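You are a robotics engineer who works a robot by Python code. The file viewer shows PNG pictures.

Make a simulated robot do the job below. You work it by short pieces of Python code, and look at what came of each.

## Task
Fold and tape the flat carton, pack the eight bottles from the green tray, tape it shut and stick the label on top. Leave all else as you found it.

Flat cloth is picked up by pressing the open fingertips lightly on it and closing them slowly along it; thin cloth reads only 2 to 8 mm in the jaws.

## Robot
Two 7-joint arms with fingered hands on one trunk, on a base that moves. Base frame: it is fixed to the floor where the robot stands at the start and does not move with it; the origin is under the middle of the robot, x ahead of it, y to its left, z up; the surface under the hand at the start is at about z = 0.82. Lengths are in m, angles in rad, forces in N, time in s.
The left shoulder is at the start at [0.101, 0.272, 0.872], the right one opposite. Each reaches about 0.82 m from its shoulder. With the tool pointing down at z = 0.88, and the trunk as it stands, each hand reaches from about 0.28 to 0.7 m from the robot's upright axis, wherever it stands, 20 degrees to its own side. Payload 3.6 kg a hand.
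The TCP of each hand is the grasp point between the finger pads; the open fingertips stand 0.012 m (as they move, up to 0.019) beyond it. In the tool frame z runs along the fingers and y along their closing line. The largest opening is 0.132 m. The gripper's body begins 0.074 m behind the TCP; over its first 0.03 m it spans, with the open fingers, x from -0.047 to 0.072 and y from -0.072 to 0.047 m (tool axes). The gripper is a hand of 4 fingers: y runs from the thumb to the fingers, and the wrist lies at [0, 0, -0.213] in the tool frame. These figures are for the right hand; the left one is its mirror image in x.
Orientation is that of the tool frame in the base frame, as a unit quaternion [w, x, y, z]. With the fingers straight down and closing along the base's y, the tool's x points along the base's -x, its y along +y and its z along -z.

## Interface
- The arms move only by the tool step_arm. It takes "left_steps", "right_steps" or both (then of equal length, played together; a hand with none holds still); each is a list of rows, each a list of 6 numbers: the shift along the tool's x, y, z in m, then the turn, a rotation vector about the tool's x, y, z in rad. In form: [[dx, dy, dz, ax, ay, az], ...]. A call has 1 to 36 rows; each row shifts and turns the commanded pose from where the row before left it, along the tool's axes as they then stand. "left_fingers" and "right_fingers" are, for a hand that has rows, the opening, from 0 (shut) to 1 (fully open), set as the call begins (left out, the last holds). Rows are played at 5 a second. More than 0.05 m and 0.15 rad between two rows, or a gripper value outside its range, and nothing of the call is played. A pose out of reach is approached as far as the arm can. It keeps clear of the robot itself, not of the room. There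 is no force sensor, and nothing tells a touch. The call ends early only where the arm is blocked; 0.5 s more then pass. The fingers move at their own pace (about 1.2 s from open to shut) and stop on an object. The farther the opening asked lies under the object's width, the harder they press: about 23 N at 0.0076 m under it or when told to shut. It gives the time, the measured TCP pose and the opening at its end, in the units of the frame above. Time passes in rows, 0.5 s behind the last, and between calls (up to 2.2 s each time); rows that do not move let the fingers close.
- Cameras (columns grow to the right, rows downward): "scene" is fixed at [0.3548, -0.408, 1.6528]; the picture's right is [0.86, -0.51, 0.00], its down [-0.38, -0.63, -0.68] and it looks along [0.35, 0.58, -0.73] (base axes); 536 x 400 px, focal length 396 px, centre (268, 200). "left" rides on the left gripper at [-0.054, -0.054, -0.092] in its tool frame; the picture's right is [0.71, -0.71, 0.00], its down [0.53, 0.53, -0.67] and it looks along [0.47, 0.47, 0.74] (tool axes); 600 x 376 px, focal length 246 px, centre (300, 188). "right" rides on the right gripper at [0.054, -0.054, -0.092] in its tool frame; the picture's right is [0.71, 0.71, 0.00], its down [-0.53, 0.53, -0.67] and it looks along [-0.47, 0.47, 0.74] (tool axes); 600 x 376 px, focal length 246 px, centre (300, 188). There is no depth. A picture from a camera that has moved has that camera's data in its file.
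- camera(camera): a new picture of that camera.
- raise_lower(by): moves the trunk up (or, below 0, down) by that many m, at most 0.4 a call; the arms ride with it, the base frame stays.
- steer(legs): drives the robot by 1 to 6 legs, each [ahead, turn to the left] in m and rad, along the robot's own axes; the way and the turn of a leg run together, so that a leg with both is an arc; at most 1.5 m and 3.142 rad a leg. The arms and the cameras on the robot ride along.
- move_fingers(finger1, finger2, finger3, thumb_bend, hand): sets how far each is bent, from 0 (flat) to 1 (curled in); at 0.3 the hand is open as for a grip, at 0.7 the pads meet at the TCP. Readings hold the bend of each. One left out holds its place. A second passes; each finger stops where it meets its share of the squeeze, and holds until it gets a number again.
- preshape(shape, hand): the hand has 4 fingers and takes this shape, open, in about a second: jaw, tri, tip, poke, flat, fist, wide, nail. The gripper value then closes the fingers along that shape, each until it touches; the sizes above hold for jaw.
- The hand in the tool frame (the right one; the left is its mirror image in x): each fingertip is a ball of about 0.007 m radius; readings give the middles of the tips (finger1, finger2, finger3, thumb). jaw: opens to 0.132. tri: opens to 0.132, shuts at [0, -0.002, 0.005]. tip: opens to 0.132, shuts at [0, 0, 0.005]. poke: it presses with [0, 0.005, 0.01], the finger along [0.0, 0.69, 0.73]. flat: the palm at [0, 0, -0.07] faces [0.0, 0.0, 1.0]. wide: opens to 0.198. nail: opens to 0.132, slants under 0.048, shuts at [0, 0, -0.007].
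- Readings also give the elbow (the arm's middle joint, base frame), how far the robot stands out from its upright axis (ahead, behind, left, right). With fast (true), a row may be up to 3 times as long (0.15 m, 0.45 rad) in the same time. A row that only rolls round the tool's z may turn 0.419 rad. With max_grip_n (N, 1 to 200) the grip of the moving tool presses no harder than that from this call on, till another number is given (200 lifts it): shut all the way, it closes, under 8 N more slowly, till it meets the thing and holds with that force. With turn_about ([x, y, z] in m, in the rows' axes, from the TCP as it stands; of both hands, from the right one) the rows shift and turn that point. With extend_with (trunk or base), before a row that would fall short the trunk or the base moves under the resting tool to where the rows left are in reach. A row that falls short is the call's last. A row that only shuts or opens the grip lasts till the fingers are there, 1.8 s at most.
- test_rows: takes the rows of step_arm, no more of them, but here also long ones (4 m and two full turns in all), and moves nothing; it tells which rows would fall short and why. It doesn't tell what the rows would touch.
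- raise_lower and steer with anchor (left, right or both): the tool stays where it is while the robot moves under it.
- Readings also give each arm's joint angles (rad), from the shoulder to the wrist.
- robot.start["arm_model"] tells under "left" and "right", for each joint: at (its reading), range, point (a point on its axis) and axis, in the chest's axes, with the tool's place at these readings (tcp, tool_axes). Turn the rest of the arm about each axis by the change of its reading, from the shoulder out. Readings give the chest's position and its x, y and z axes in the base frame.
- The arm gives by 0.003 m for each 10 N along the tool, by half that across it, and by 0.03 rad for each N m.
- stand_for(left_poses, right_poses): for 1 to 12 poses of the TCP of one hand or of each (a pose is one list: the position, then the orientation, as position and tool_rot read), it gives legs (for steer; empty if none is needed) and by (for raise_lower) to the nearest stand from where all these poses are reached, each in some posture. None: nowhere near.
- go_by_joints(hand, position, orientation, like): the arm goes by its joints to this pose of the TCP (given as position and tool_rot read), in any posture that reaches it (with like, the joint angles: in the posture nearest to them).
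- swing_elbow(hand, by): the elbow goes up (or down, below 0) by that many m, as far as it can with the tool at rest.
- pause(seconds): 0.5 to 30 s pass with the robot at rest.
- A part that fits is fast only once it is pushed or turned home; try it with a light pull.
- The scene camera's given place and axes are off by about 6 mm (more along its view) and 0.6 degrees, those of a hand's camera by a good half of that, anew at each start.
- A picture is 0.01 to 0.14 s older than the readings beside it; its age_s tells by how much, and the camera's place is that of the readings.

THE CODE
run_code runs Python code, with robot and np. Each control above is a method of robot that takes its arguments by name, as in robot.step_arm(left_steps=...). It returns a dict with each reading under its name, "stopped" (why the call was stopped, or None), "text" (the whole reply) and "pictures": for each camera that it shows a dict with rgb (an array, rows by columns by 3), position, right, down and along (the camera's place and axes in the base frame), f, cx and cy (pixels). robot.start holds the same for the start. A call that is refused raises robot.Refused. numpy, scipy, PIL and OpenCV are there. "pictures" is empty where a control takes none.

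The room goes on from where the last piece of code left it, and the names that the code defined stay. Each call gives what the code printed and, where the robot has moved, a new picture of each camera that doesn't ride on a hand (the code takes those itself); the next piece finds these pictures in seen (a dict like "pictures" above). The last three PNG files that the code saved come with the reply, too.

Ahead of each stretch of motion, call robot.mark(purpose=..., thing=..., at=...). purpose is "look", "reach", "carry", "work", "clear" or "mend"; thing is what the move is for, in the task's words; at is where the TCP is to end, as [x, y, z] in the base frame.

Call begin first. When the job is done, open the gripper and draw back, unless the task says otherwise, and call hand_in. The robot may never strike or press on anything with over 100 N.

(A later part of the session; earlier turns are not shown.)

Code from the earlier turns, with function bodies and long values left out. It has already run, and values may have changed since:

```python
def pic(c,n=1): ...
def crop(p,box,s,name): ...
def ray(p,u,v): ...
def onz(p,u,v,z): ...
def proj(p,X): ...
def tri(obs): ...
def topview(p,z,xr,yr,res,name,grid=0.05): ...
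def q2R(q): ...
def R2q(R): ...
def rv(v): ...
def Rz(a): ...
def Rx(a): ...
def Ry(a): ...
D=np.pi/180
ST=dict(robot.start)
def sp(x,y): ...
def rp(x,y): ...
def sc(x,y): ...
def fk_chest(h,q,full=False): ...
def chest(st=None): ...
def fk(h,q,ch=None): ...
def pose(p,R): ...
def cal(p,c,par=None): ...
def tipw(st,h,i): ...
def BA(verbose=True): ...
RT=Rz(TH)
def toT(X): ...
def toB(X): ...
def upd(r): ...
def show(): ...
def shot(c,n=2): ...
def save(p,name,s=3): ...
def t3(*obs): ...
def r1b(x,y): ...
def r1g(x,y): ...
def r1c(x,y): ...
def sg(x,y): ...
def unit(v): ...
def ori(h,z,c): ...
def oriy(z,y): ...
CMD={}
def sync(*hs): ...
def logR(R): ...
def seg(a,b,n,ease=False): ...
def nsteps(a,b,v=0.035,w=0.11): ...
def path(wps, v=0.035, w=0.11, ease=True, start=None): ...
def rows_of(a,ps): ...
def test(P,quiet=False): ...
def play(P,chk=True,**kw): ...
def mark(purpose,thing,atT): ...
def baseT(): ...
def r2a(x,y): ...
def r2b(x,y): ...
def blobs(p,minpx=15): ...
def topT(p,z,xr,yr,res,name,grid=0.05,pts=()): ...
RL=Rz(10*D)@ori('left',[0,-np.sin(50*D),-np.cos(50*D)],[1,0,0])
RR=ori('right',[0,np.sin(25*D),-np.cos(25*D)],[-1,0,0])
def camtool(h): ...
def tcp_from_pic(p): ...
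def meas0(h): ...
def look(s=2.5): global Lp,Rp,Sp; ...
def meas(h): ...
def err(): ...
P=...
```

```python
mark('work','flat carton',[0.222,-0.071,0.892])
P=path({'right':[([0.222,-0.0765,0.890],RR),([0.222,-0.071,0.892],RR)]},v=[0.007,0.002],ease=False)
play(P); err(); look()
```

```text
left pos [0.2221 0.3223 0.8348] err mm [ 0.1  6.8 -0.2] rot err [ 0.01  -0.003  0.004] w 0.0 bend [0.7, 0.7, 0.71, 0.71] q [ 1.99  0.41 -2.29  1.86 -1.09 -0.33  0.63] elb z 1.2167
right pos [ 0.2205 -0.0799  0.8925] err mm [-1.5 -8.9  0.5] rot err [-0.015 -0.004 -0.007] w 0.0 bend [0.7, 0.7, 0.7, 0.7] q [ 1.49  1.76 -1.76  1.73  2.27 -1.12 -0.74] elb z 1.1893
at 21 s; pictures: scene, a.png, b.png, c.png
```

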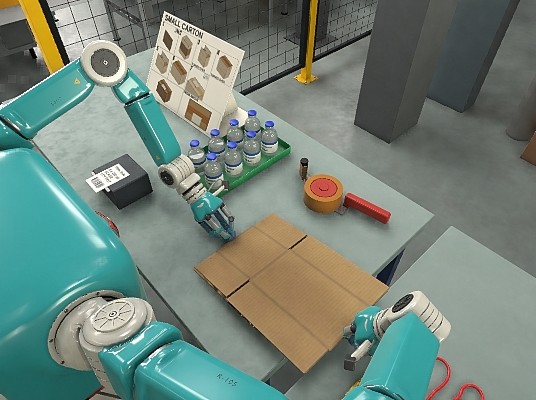

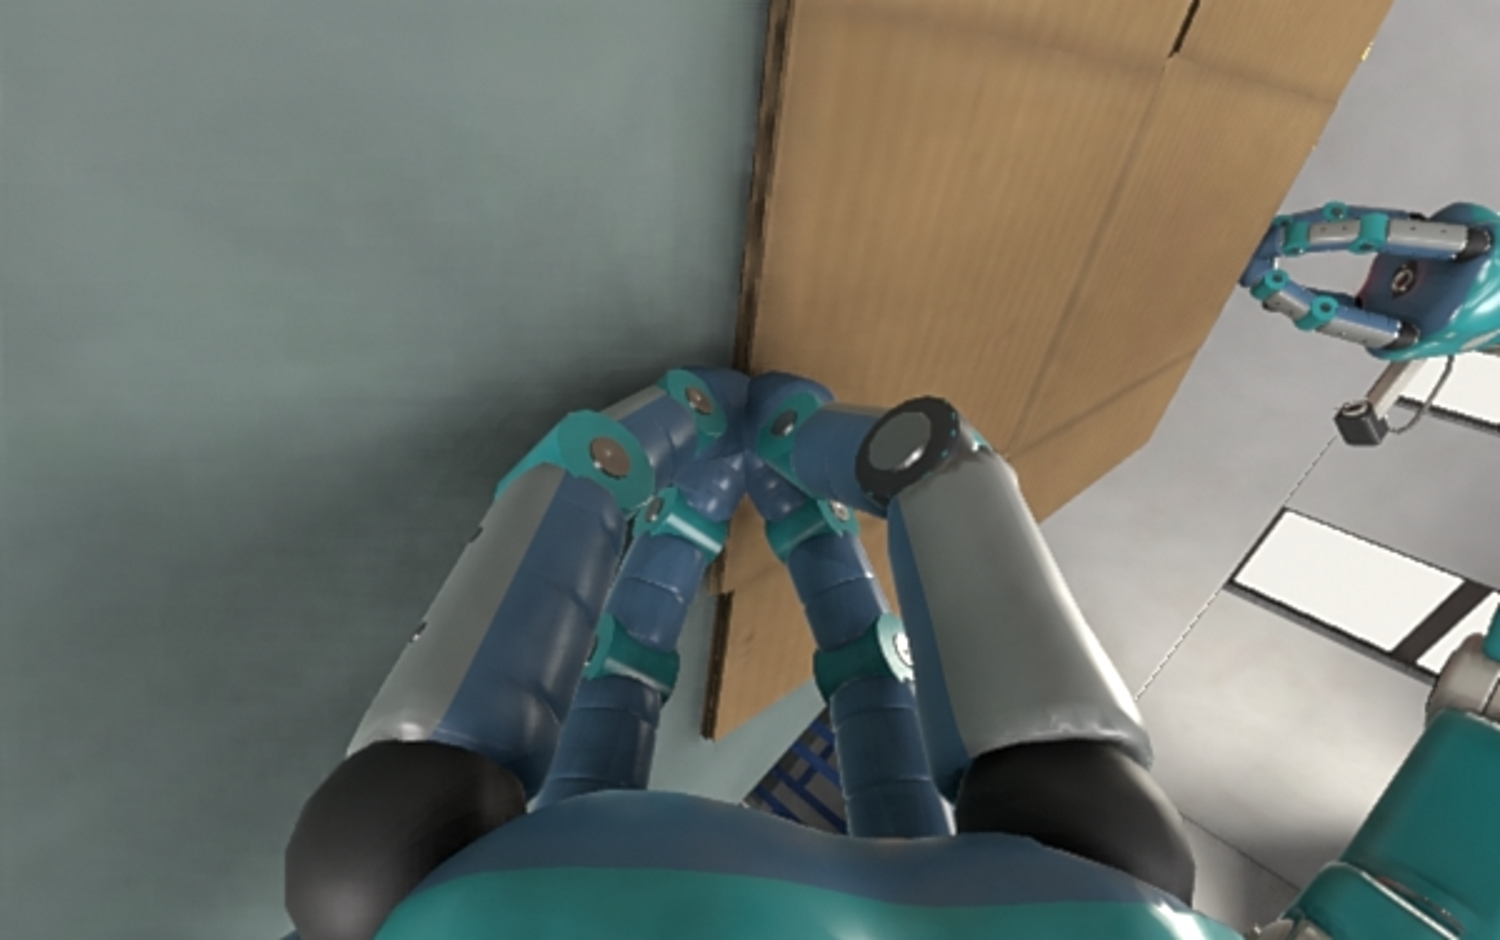

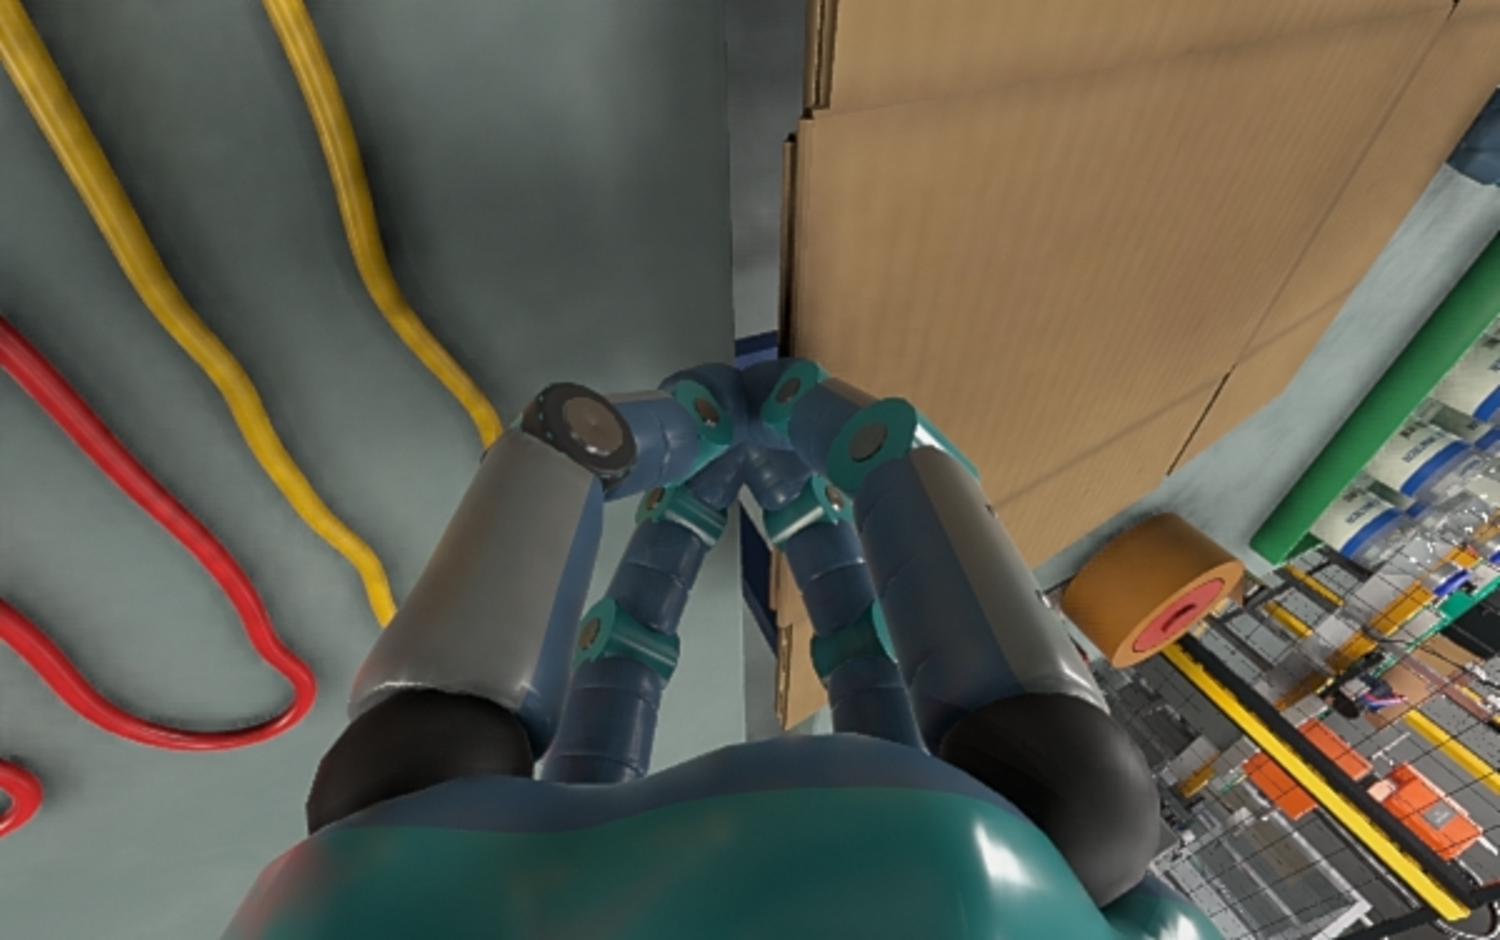

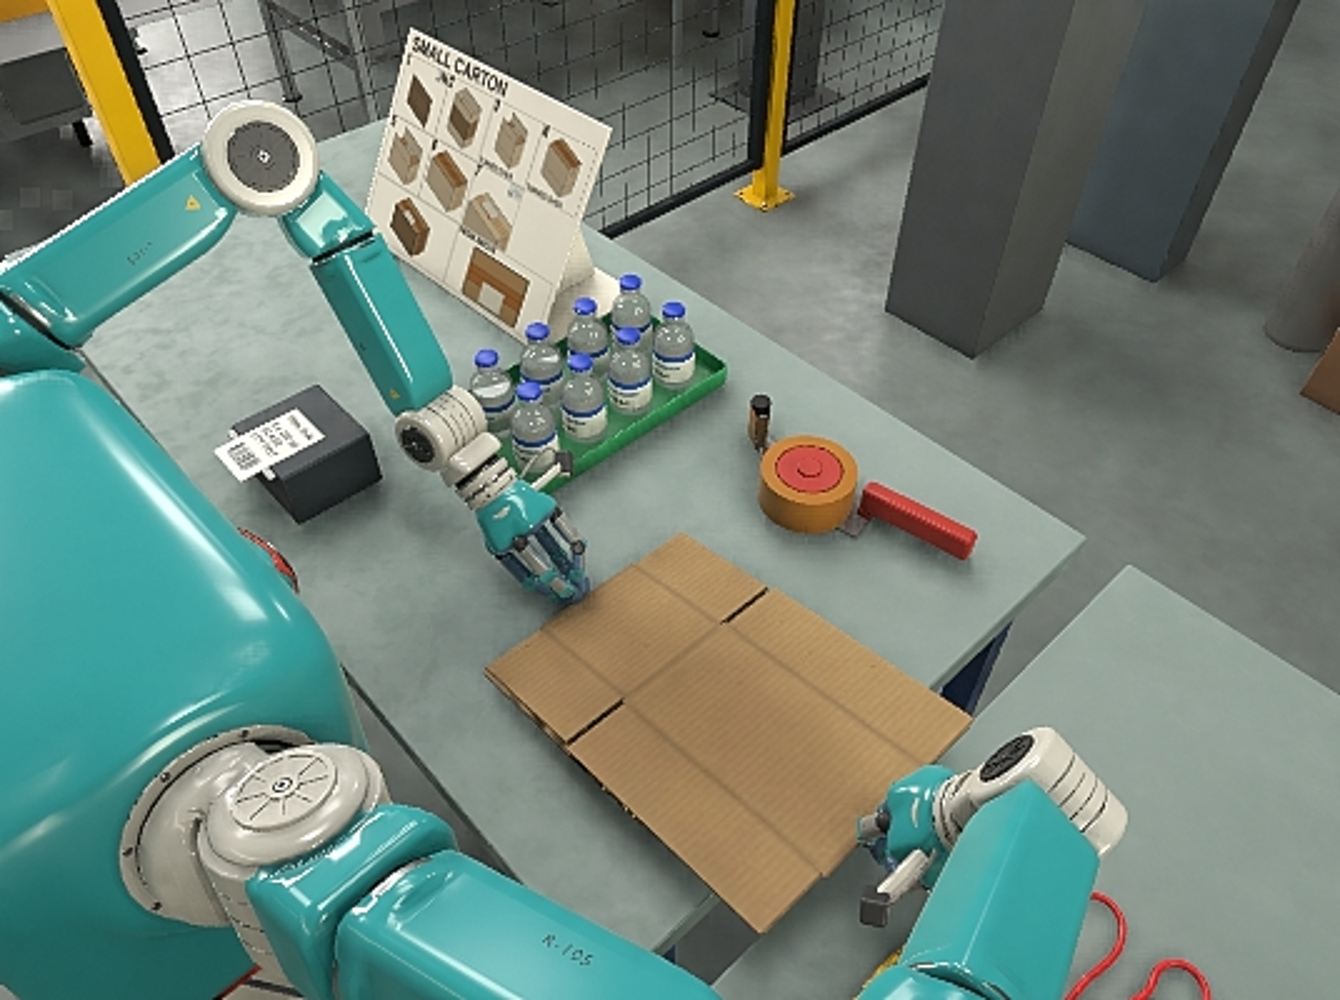

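```python
print('Bfar',t3((Sp,723/2.5,623/2.5),(Lp,1171/2.5,58/2.5),(Rp,1229/2.5,372/2.5)))
print('Bnear',t3((Sp,623/2.5,701/2.5),(Rp,1456/2.5,10/2.5)))
print('farright',t3((Sp,972/2.5,717/2.5),(Rp,784/2.5,733/2.5)))
print('nearright',t3((Sp,763/2.5,932/2.5),(Lp,1148/2.5,441/2.5)))
print('nearleft',t3((Sp,486/2.5,670/2.5),(Lp,717/2.5,741/2.5)))
crop(Sp,(185,205,395,390),7,'a.png'); crop(Lp,(260,200,340,310),12,'b.png')
```

```text
Bfar (array([0.2977, 0.1768, 0.8499]), [[0.2, 0.4], [1.0, -2.3], [1.4, -0.8]])
Bnear (array([0.1674, 0.1778, 0.85  ]), [[0.2, -0.2], [0.2, -1.0]])
farright (array([ 0.3681, -0.0615,  0.8867]), [[0.8, 0.5], [1.8, -0.9]])
nearright (array([ 0.0989, -0.0618,  0.8862]), [[-0.4, 0.2], [0.3, -0.4]])
nearleft (array([0.0998, 0.3078, 0.8251]), [[-0.2, -0.1], [0.2, -0.6]])
at 21 s; pictures: a.png, b.png
```

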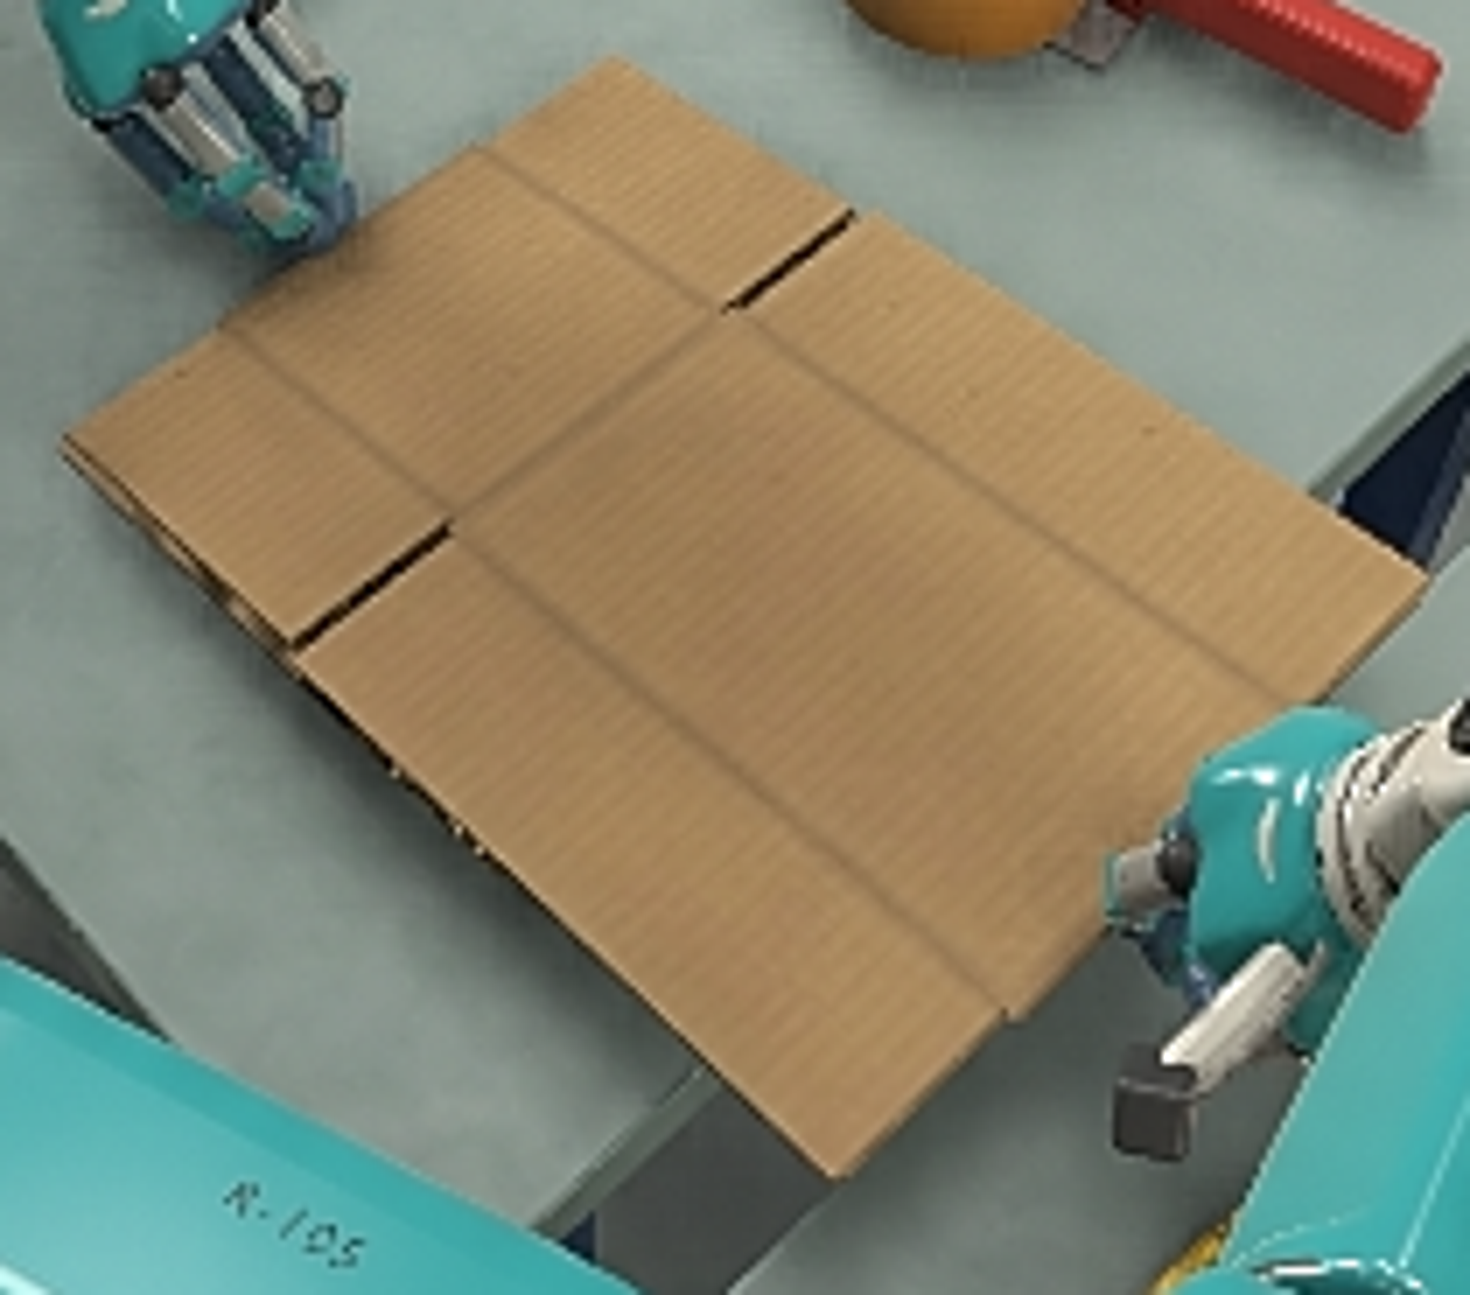

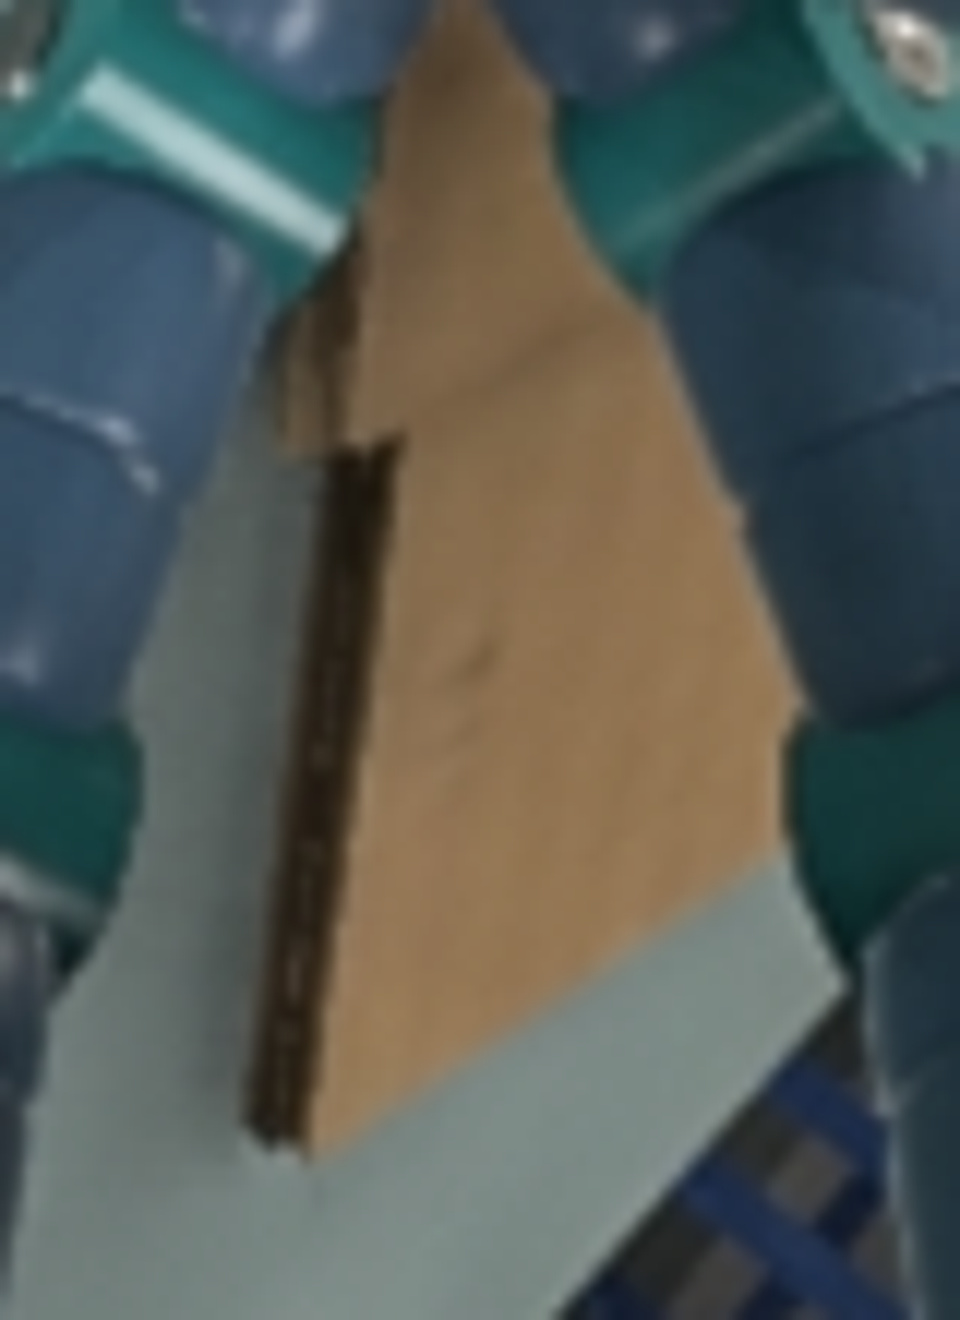

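```python
mark('mend','flat carton',[0.222,-0.10,0.90])
P=path({'right':[([0.222,-0.0835,0.880],RR),([0.222,-0.0885,0.850],RR),([0.222,-0.0895,0.836],RR),([0.222,-0.100,0.838],RR),([0.222,-0.10,0.90],RR)],
        'left':[None,None,None,([0.222,0.324,0.840],RL),([0.222,0.325,0.90],RL)]},v=[0.006,0.01,0.007,0.006,0.025],ease=False)
play(P); err()
r=upd(robot.steer(legs=[[-0.06,-17*D]])); show(); sync(); look()
```

```text
left pos [0.2205 0.3244 0.9006] err mm [-1.5 -0.6  0.6] rot err [-0.    -0.005  0.001] w 0.0 bend [0.7, 0.7, 0.7, 0.71] q [ 2.09  0.56 -2.2   1.96 -1.16 -0.2   0.72] elb z 1.2588
right pos [ 0.2213 -0.0997  0.8996] err mm [-0.7  0.3 -0.4] rot err [-0.004 -0.002  0.003] w 0.0 bend [0.7, 0.7, 0.7, 0.7] q [ 1.44  1.77 -1.7   1.66  2.3  -1.18 -0.81] elb z 1.1883
left T [0.1312 0.2271 0.9015] z [-0.0893 -0.762  -0.6413] x [-0.7585 -0.3653  0.5396] q [ 2.09  0.56 -2.2   1.96 -1.16 -0.2   0.72] w 0.0 elbow [0.1472 0.5778 1.2583]
right T [ 0.0075 -0.1799  0.8997] z [ 0.1234  0.4018 -0.9074] x [-0.4915  0.8191  0.2959] q [ 1.44  1.77 -1.7   1.66  2.3  -1.18 -0.81] w 0.0 elbow [-0.283  -0.197   1.1865]
stopped None t 26.1 base [-0.2455  0.3858  0.    ] -14.980450991271857 chest [-0.237   0.3839  1.0963] [ 0.997 -0.056 -0.051] [0.501, 0.256, 0.356, 0.648] [-0.373, 0.303]
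at 26 s; pictures: scene, a.png, b.png, c.png
```

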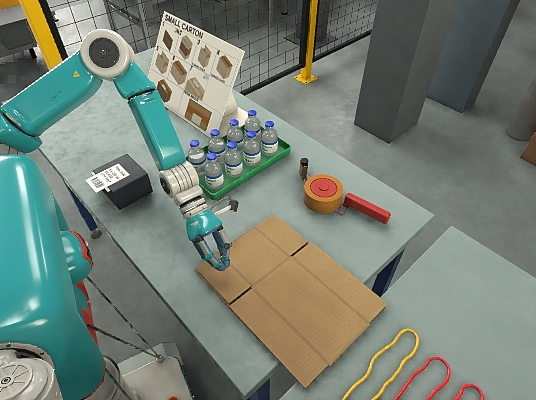

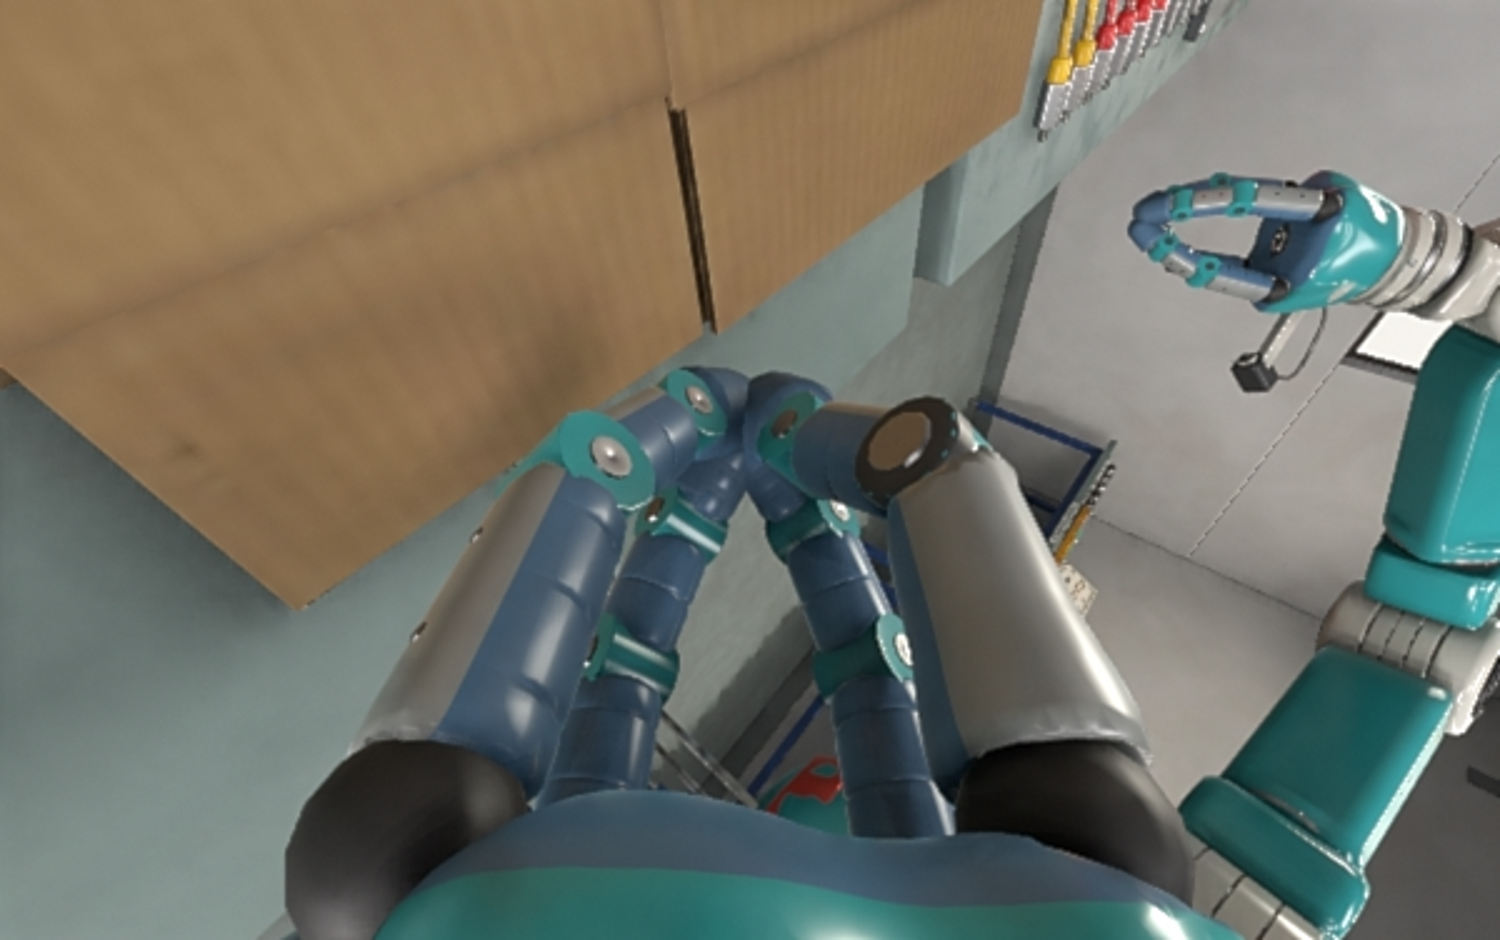

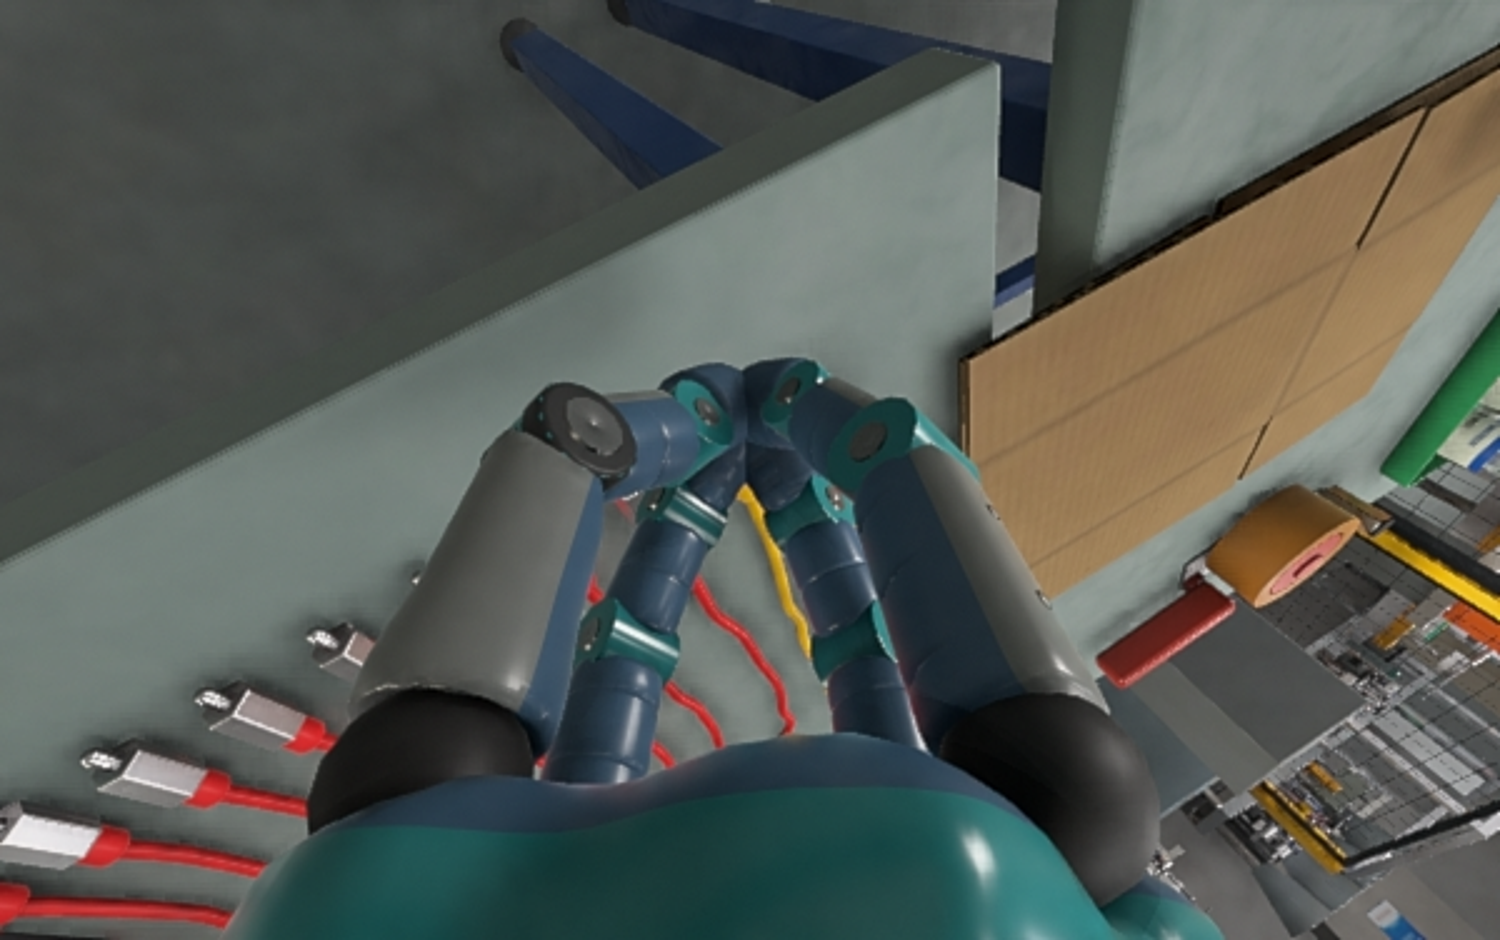

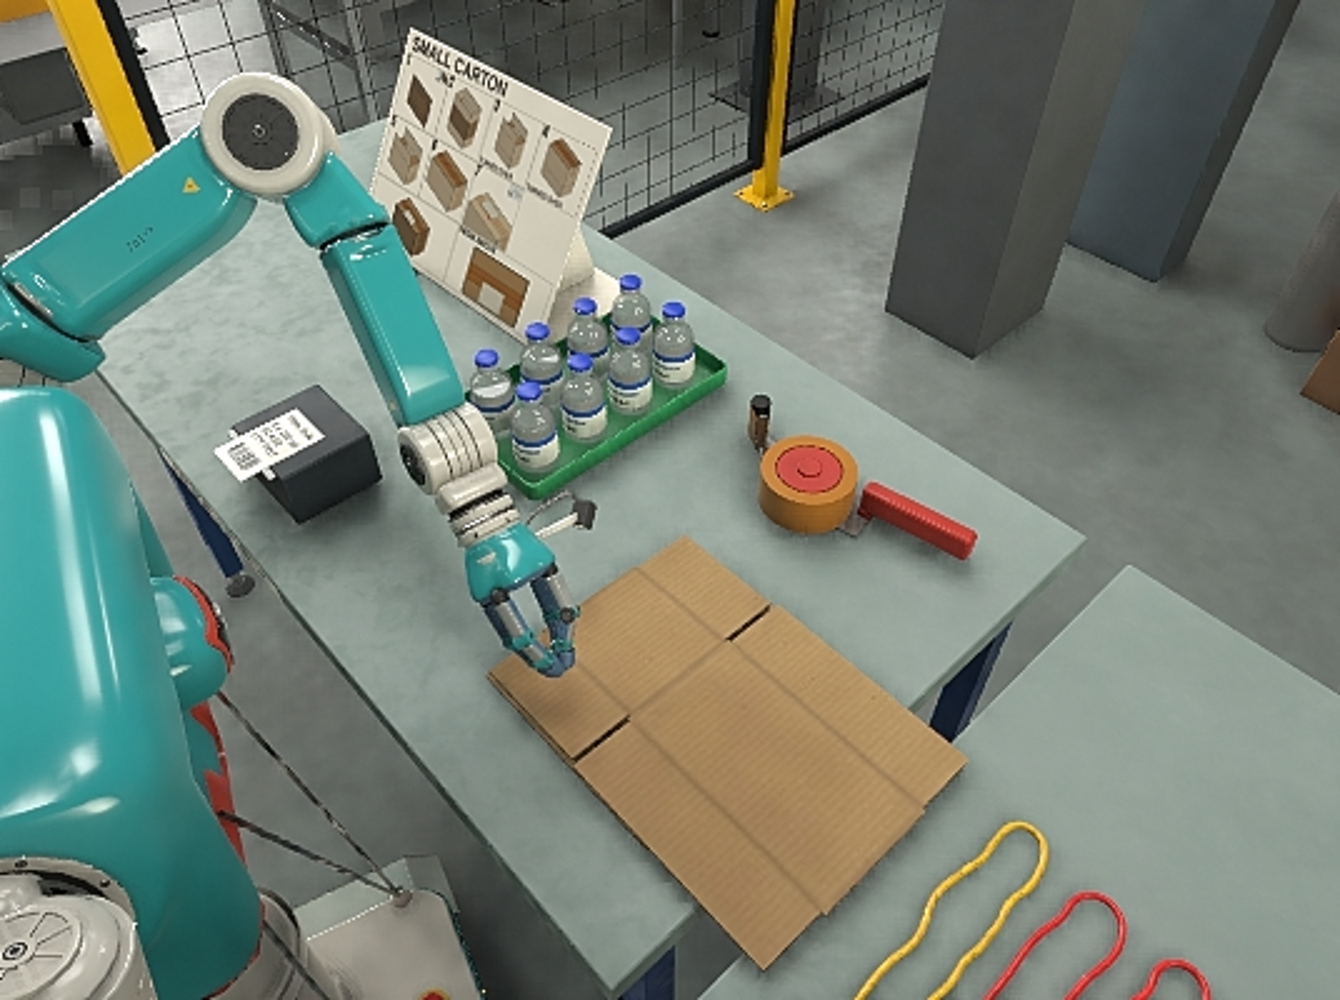

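```python
for k,a in {'nearright':(764,969),'Bneartip':(577,763),'Bnear':(629,718),'nearleft':(487,675),'farright':(968,761)}.items(): print(k,toT(onz(Sp,a[0]/2.5,a[1]/2.5,0.832 if k!='nearleft' else 0.8255)))
print(t3((Sp,578/2.5,764/2.5),(Lp,717/2.5,333/2.5),(Rp,1421/2.5,112/2.5)))
print(t3((Sp,764/2.5,969/2.5),(Lp,1021/2.5,111/2.5),(Rp,971/2.5,358/2.5)))
print(t3((Sp,629/2.5,718/2.5),(Lp,675/2.5,105/2.5),(Rp,1359/2.5,247/2.5)))
RC=ori('right',[np.sin(20*D),0,-np.cos(20*D)],[0,-1,0])
TIPS=np.array([[.007,0,.007],[0,.007,.007],[-.007,0,.007],[0,-.007,.007]])
print(TIPS@RC.T)
P=path({'left':[([0.235,0.15,0.875],RL),([0.235,0.15,0.844],RL)],'right':[([0.07,0.13,0.885],RC),([0.074,0.135,0.845],RC)]},v=[0.035,0.012],ease=False)
test(P)
```

```text
nearright [ 0.0966 -0.0715  0.832 ]
Bneartip [0.1005 0.1656 0.832 ]
Bnear [0.1657 0.1687 0.832 ]
nearleft [0.0972 0.3016 0.8255]
farright [ 0.3635 -0.0733  0.832 ]
(array([0.0987, 0.165 , 0.8308]), [[-0.8, 0.5], [-0.3, -4.0], [2.7, -0.6]])
(array([ 0.0956, -0.0725,  0.8319]), [[0.0, 0.8], [-1.2, 0.2], [1.5, 1.6]])
(array([0.1659, 0.1686, 0.8305]), [[0.1, 0.3], [-0.3, -1.9], [1.2, -0.7]])
[[-0.0023 -0.0049 -0.0083]
 [-0.0023  0.0049 -0.0083]
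 [ 0.007   0.0049 -0.0049]
 [ 0.007  -0.0049 -0.0049]]
22 rows; every row is in reach
left fingertips at the last pose, as now bent (base frame): [[0.657, 0.022, 0.836], [0.65, 0.019, 0.835], [0.652, 0.015, 0.841], [0.659, 0.018, 0.842]]
right fingertips at the last pose, as now bent (base frame): [[0.498, -0.029, 0.837], [0.497, -0.022, 0.837], [0.503, -0.021, 0.839], [0.505, -0.028, 0.841]]
at 26 s; pictures: scene
```

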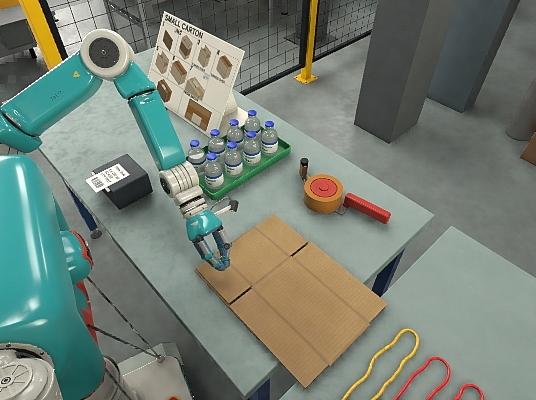

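```python
mark('reach','flat carton',[0.074,0.135,0.845])
play(P); err(); look()
```

```text
left pos [0.2346 0.1495 0.8466] err mm [-0.4 -0.5  2.6] rot err [-0.009 -0.001 -0.003] w 0.0 bend [0.7, 0.7, 0.7, 0.71] q [ 1.92  0.28 -2.21  1.44 -0.94 -0.15  0.76] elb z 1.1893
right pos [0.0751 0.1345 0.8439] err mm [ 1.1 -0.5 -1.1] rot err [-0.003  0.003 -0.001] w 0.0 bend [0.7, 0.7, 0.7, 0.7] q [ 1.58  1.   -1.69  2.37  1.04 -1.18 -0.77] elb z 1.1566
at 31 s; pictures: scene, a.png, b.png, c.png
```

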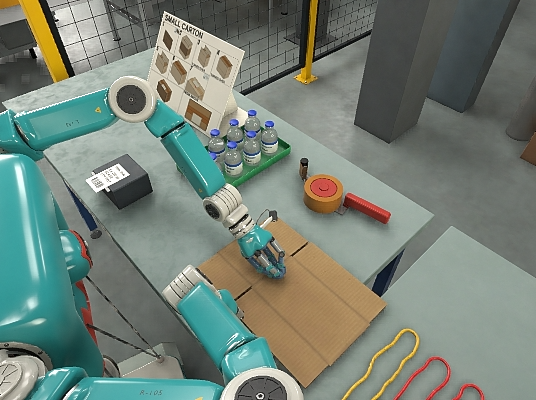

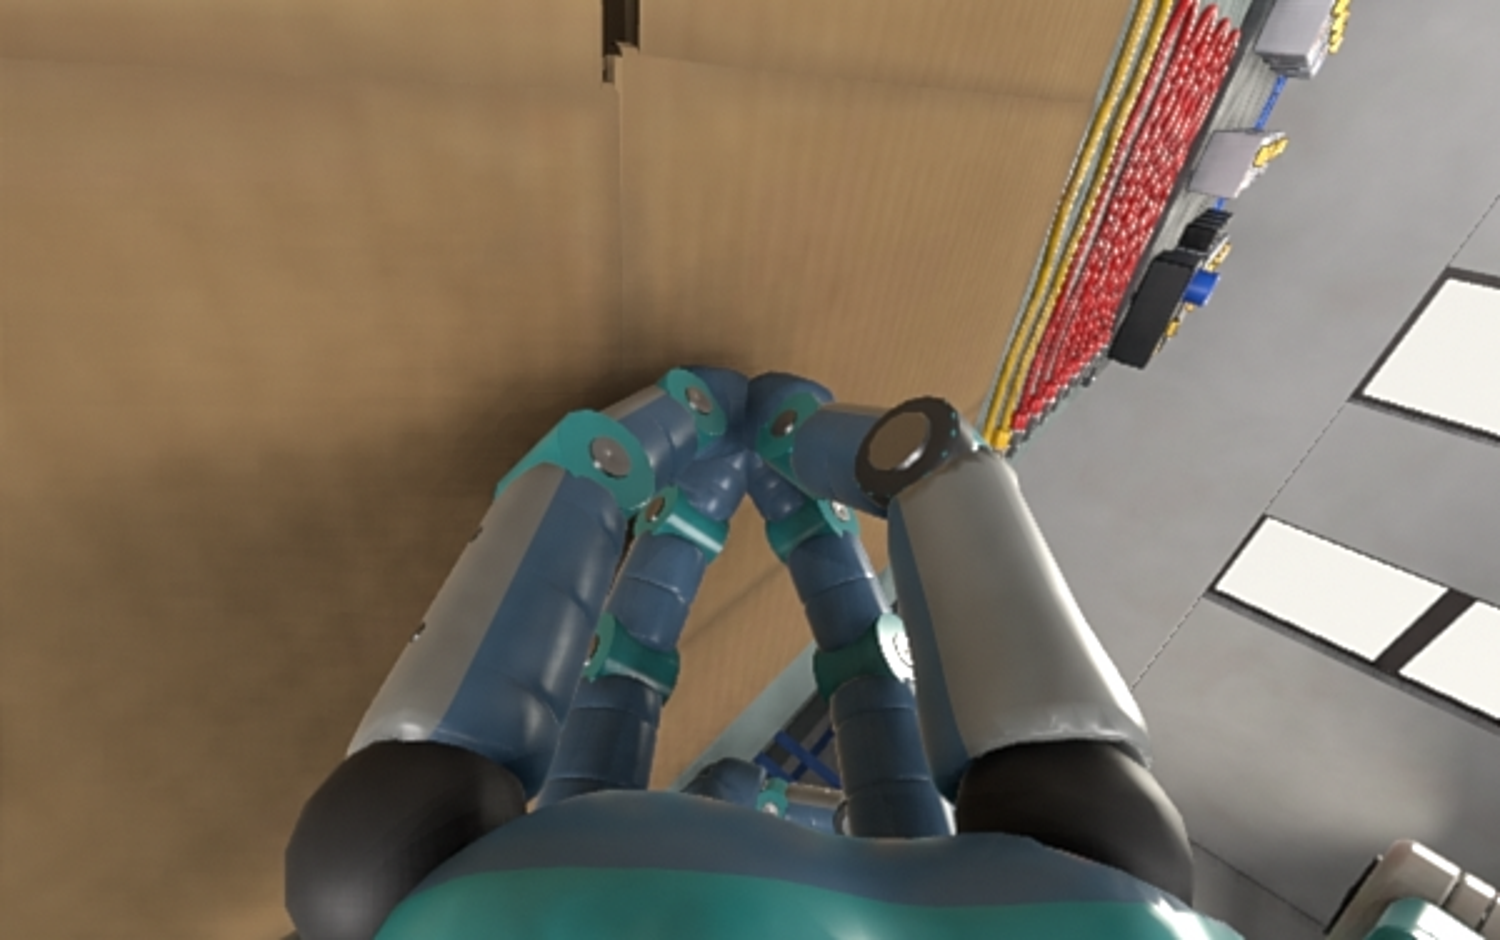

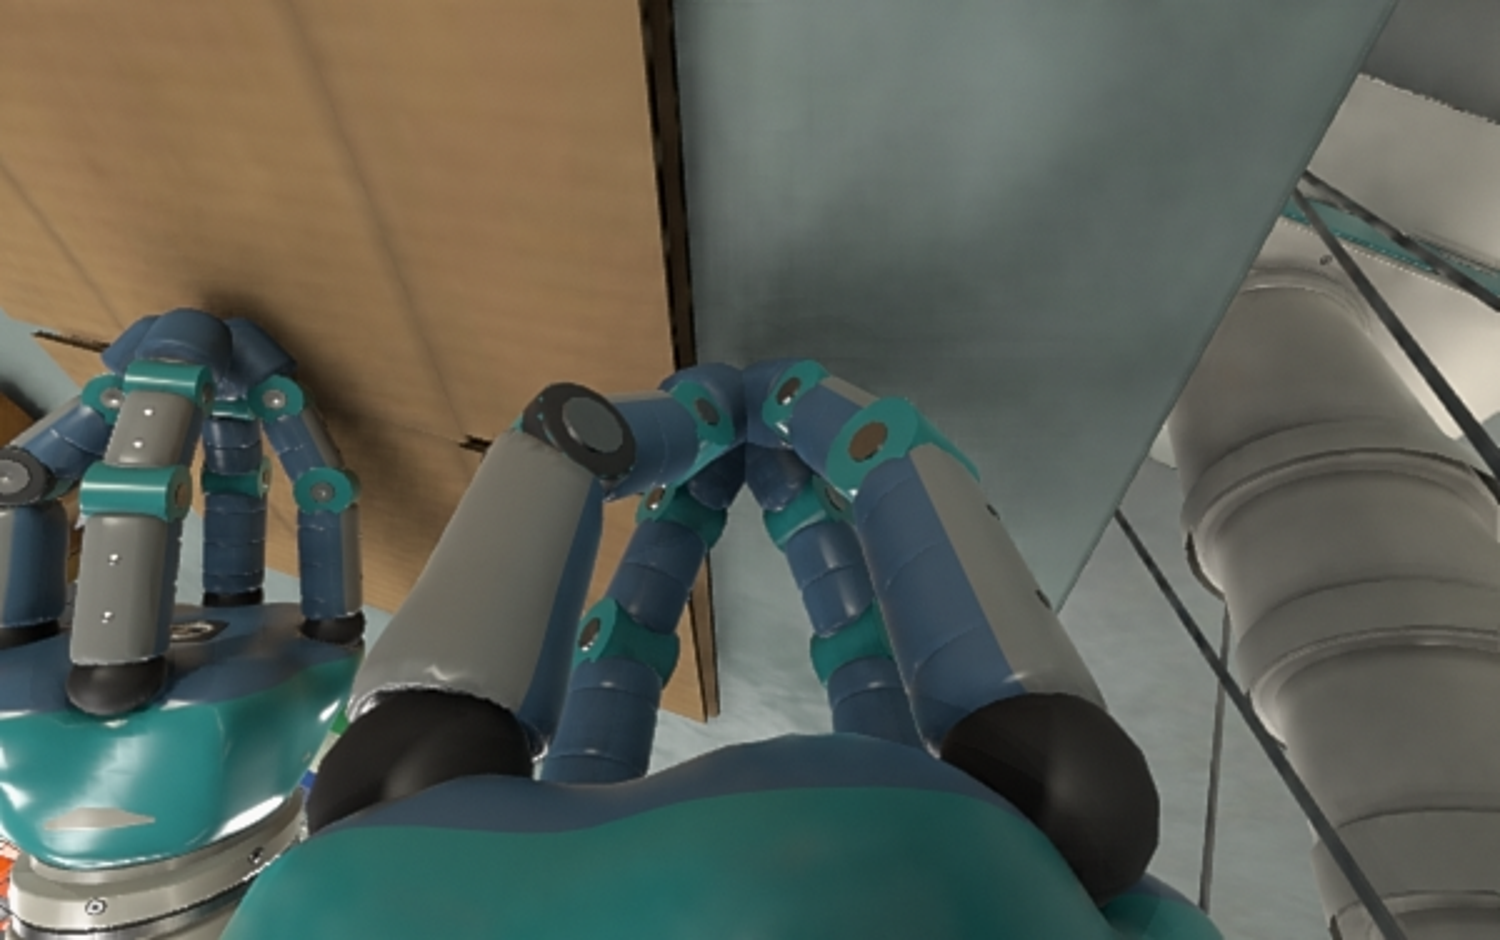

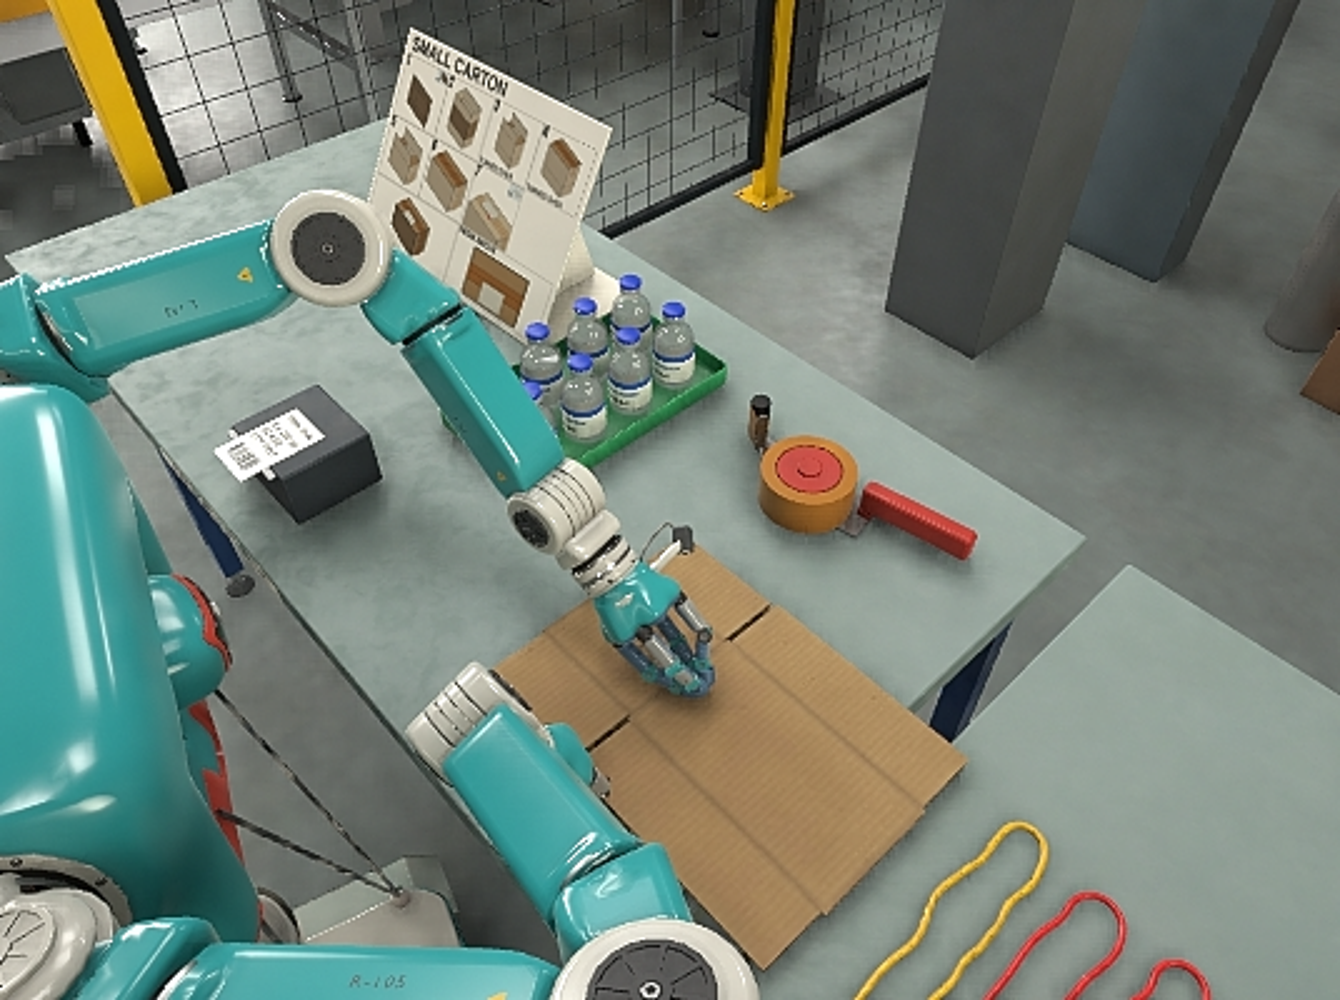

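```python
HX,HZ=0.165,0.830
def flap_pose(psi,rho,y=0.135):
    E=np.array([HX-rho*np.cos(psi*D),y,HZ+rho*np.sin(psi*D)]); return (E+[-0.014,0,0.0053],RC)
mark('work','flat carton',flap_pose(42,0.063)[0])
P=path({'right':[([0.078,0.135,0.8358],RC),flap_pose(0,0.063)],'left':[([0.235,0.15,0.843],RL),None]},v=[0.005,0.003],ease=False)
P['right']+=[flap_pose(a,0.063) for a in np.arange(6,43,6)]; P['left']+=[P['left'][-1]]*7
play(P); err(); look()
```

```text
left pos [0.2367 0.1495 0.8461] err mm [ 1.7 -0.5  3.1] rot err [-0.009 -0.007  0.001] w 0.0 bend [0.7, 0.7, 0.7, 0.71] q [ 1.93  0.28 -2.22  1.44 -0.94 -0.16  0.76] elb z 1.1893
right pos [0.1043 0.1344 0.8765] err mm [ 0.1 -0.6 -0.9] rot err [-0.003  0.004 -0.001] w 0.0 bend [0.7, 0.7, 0.7, 0.7] q [ 1.65  1.01 -1.63  2.28  1.19 -1.17 -0.89] elb z 1.1754
at 35 s; pictures: scene, a.png, b.png, c.png
```

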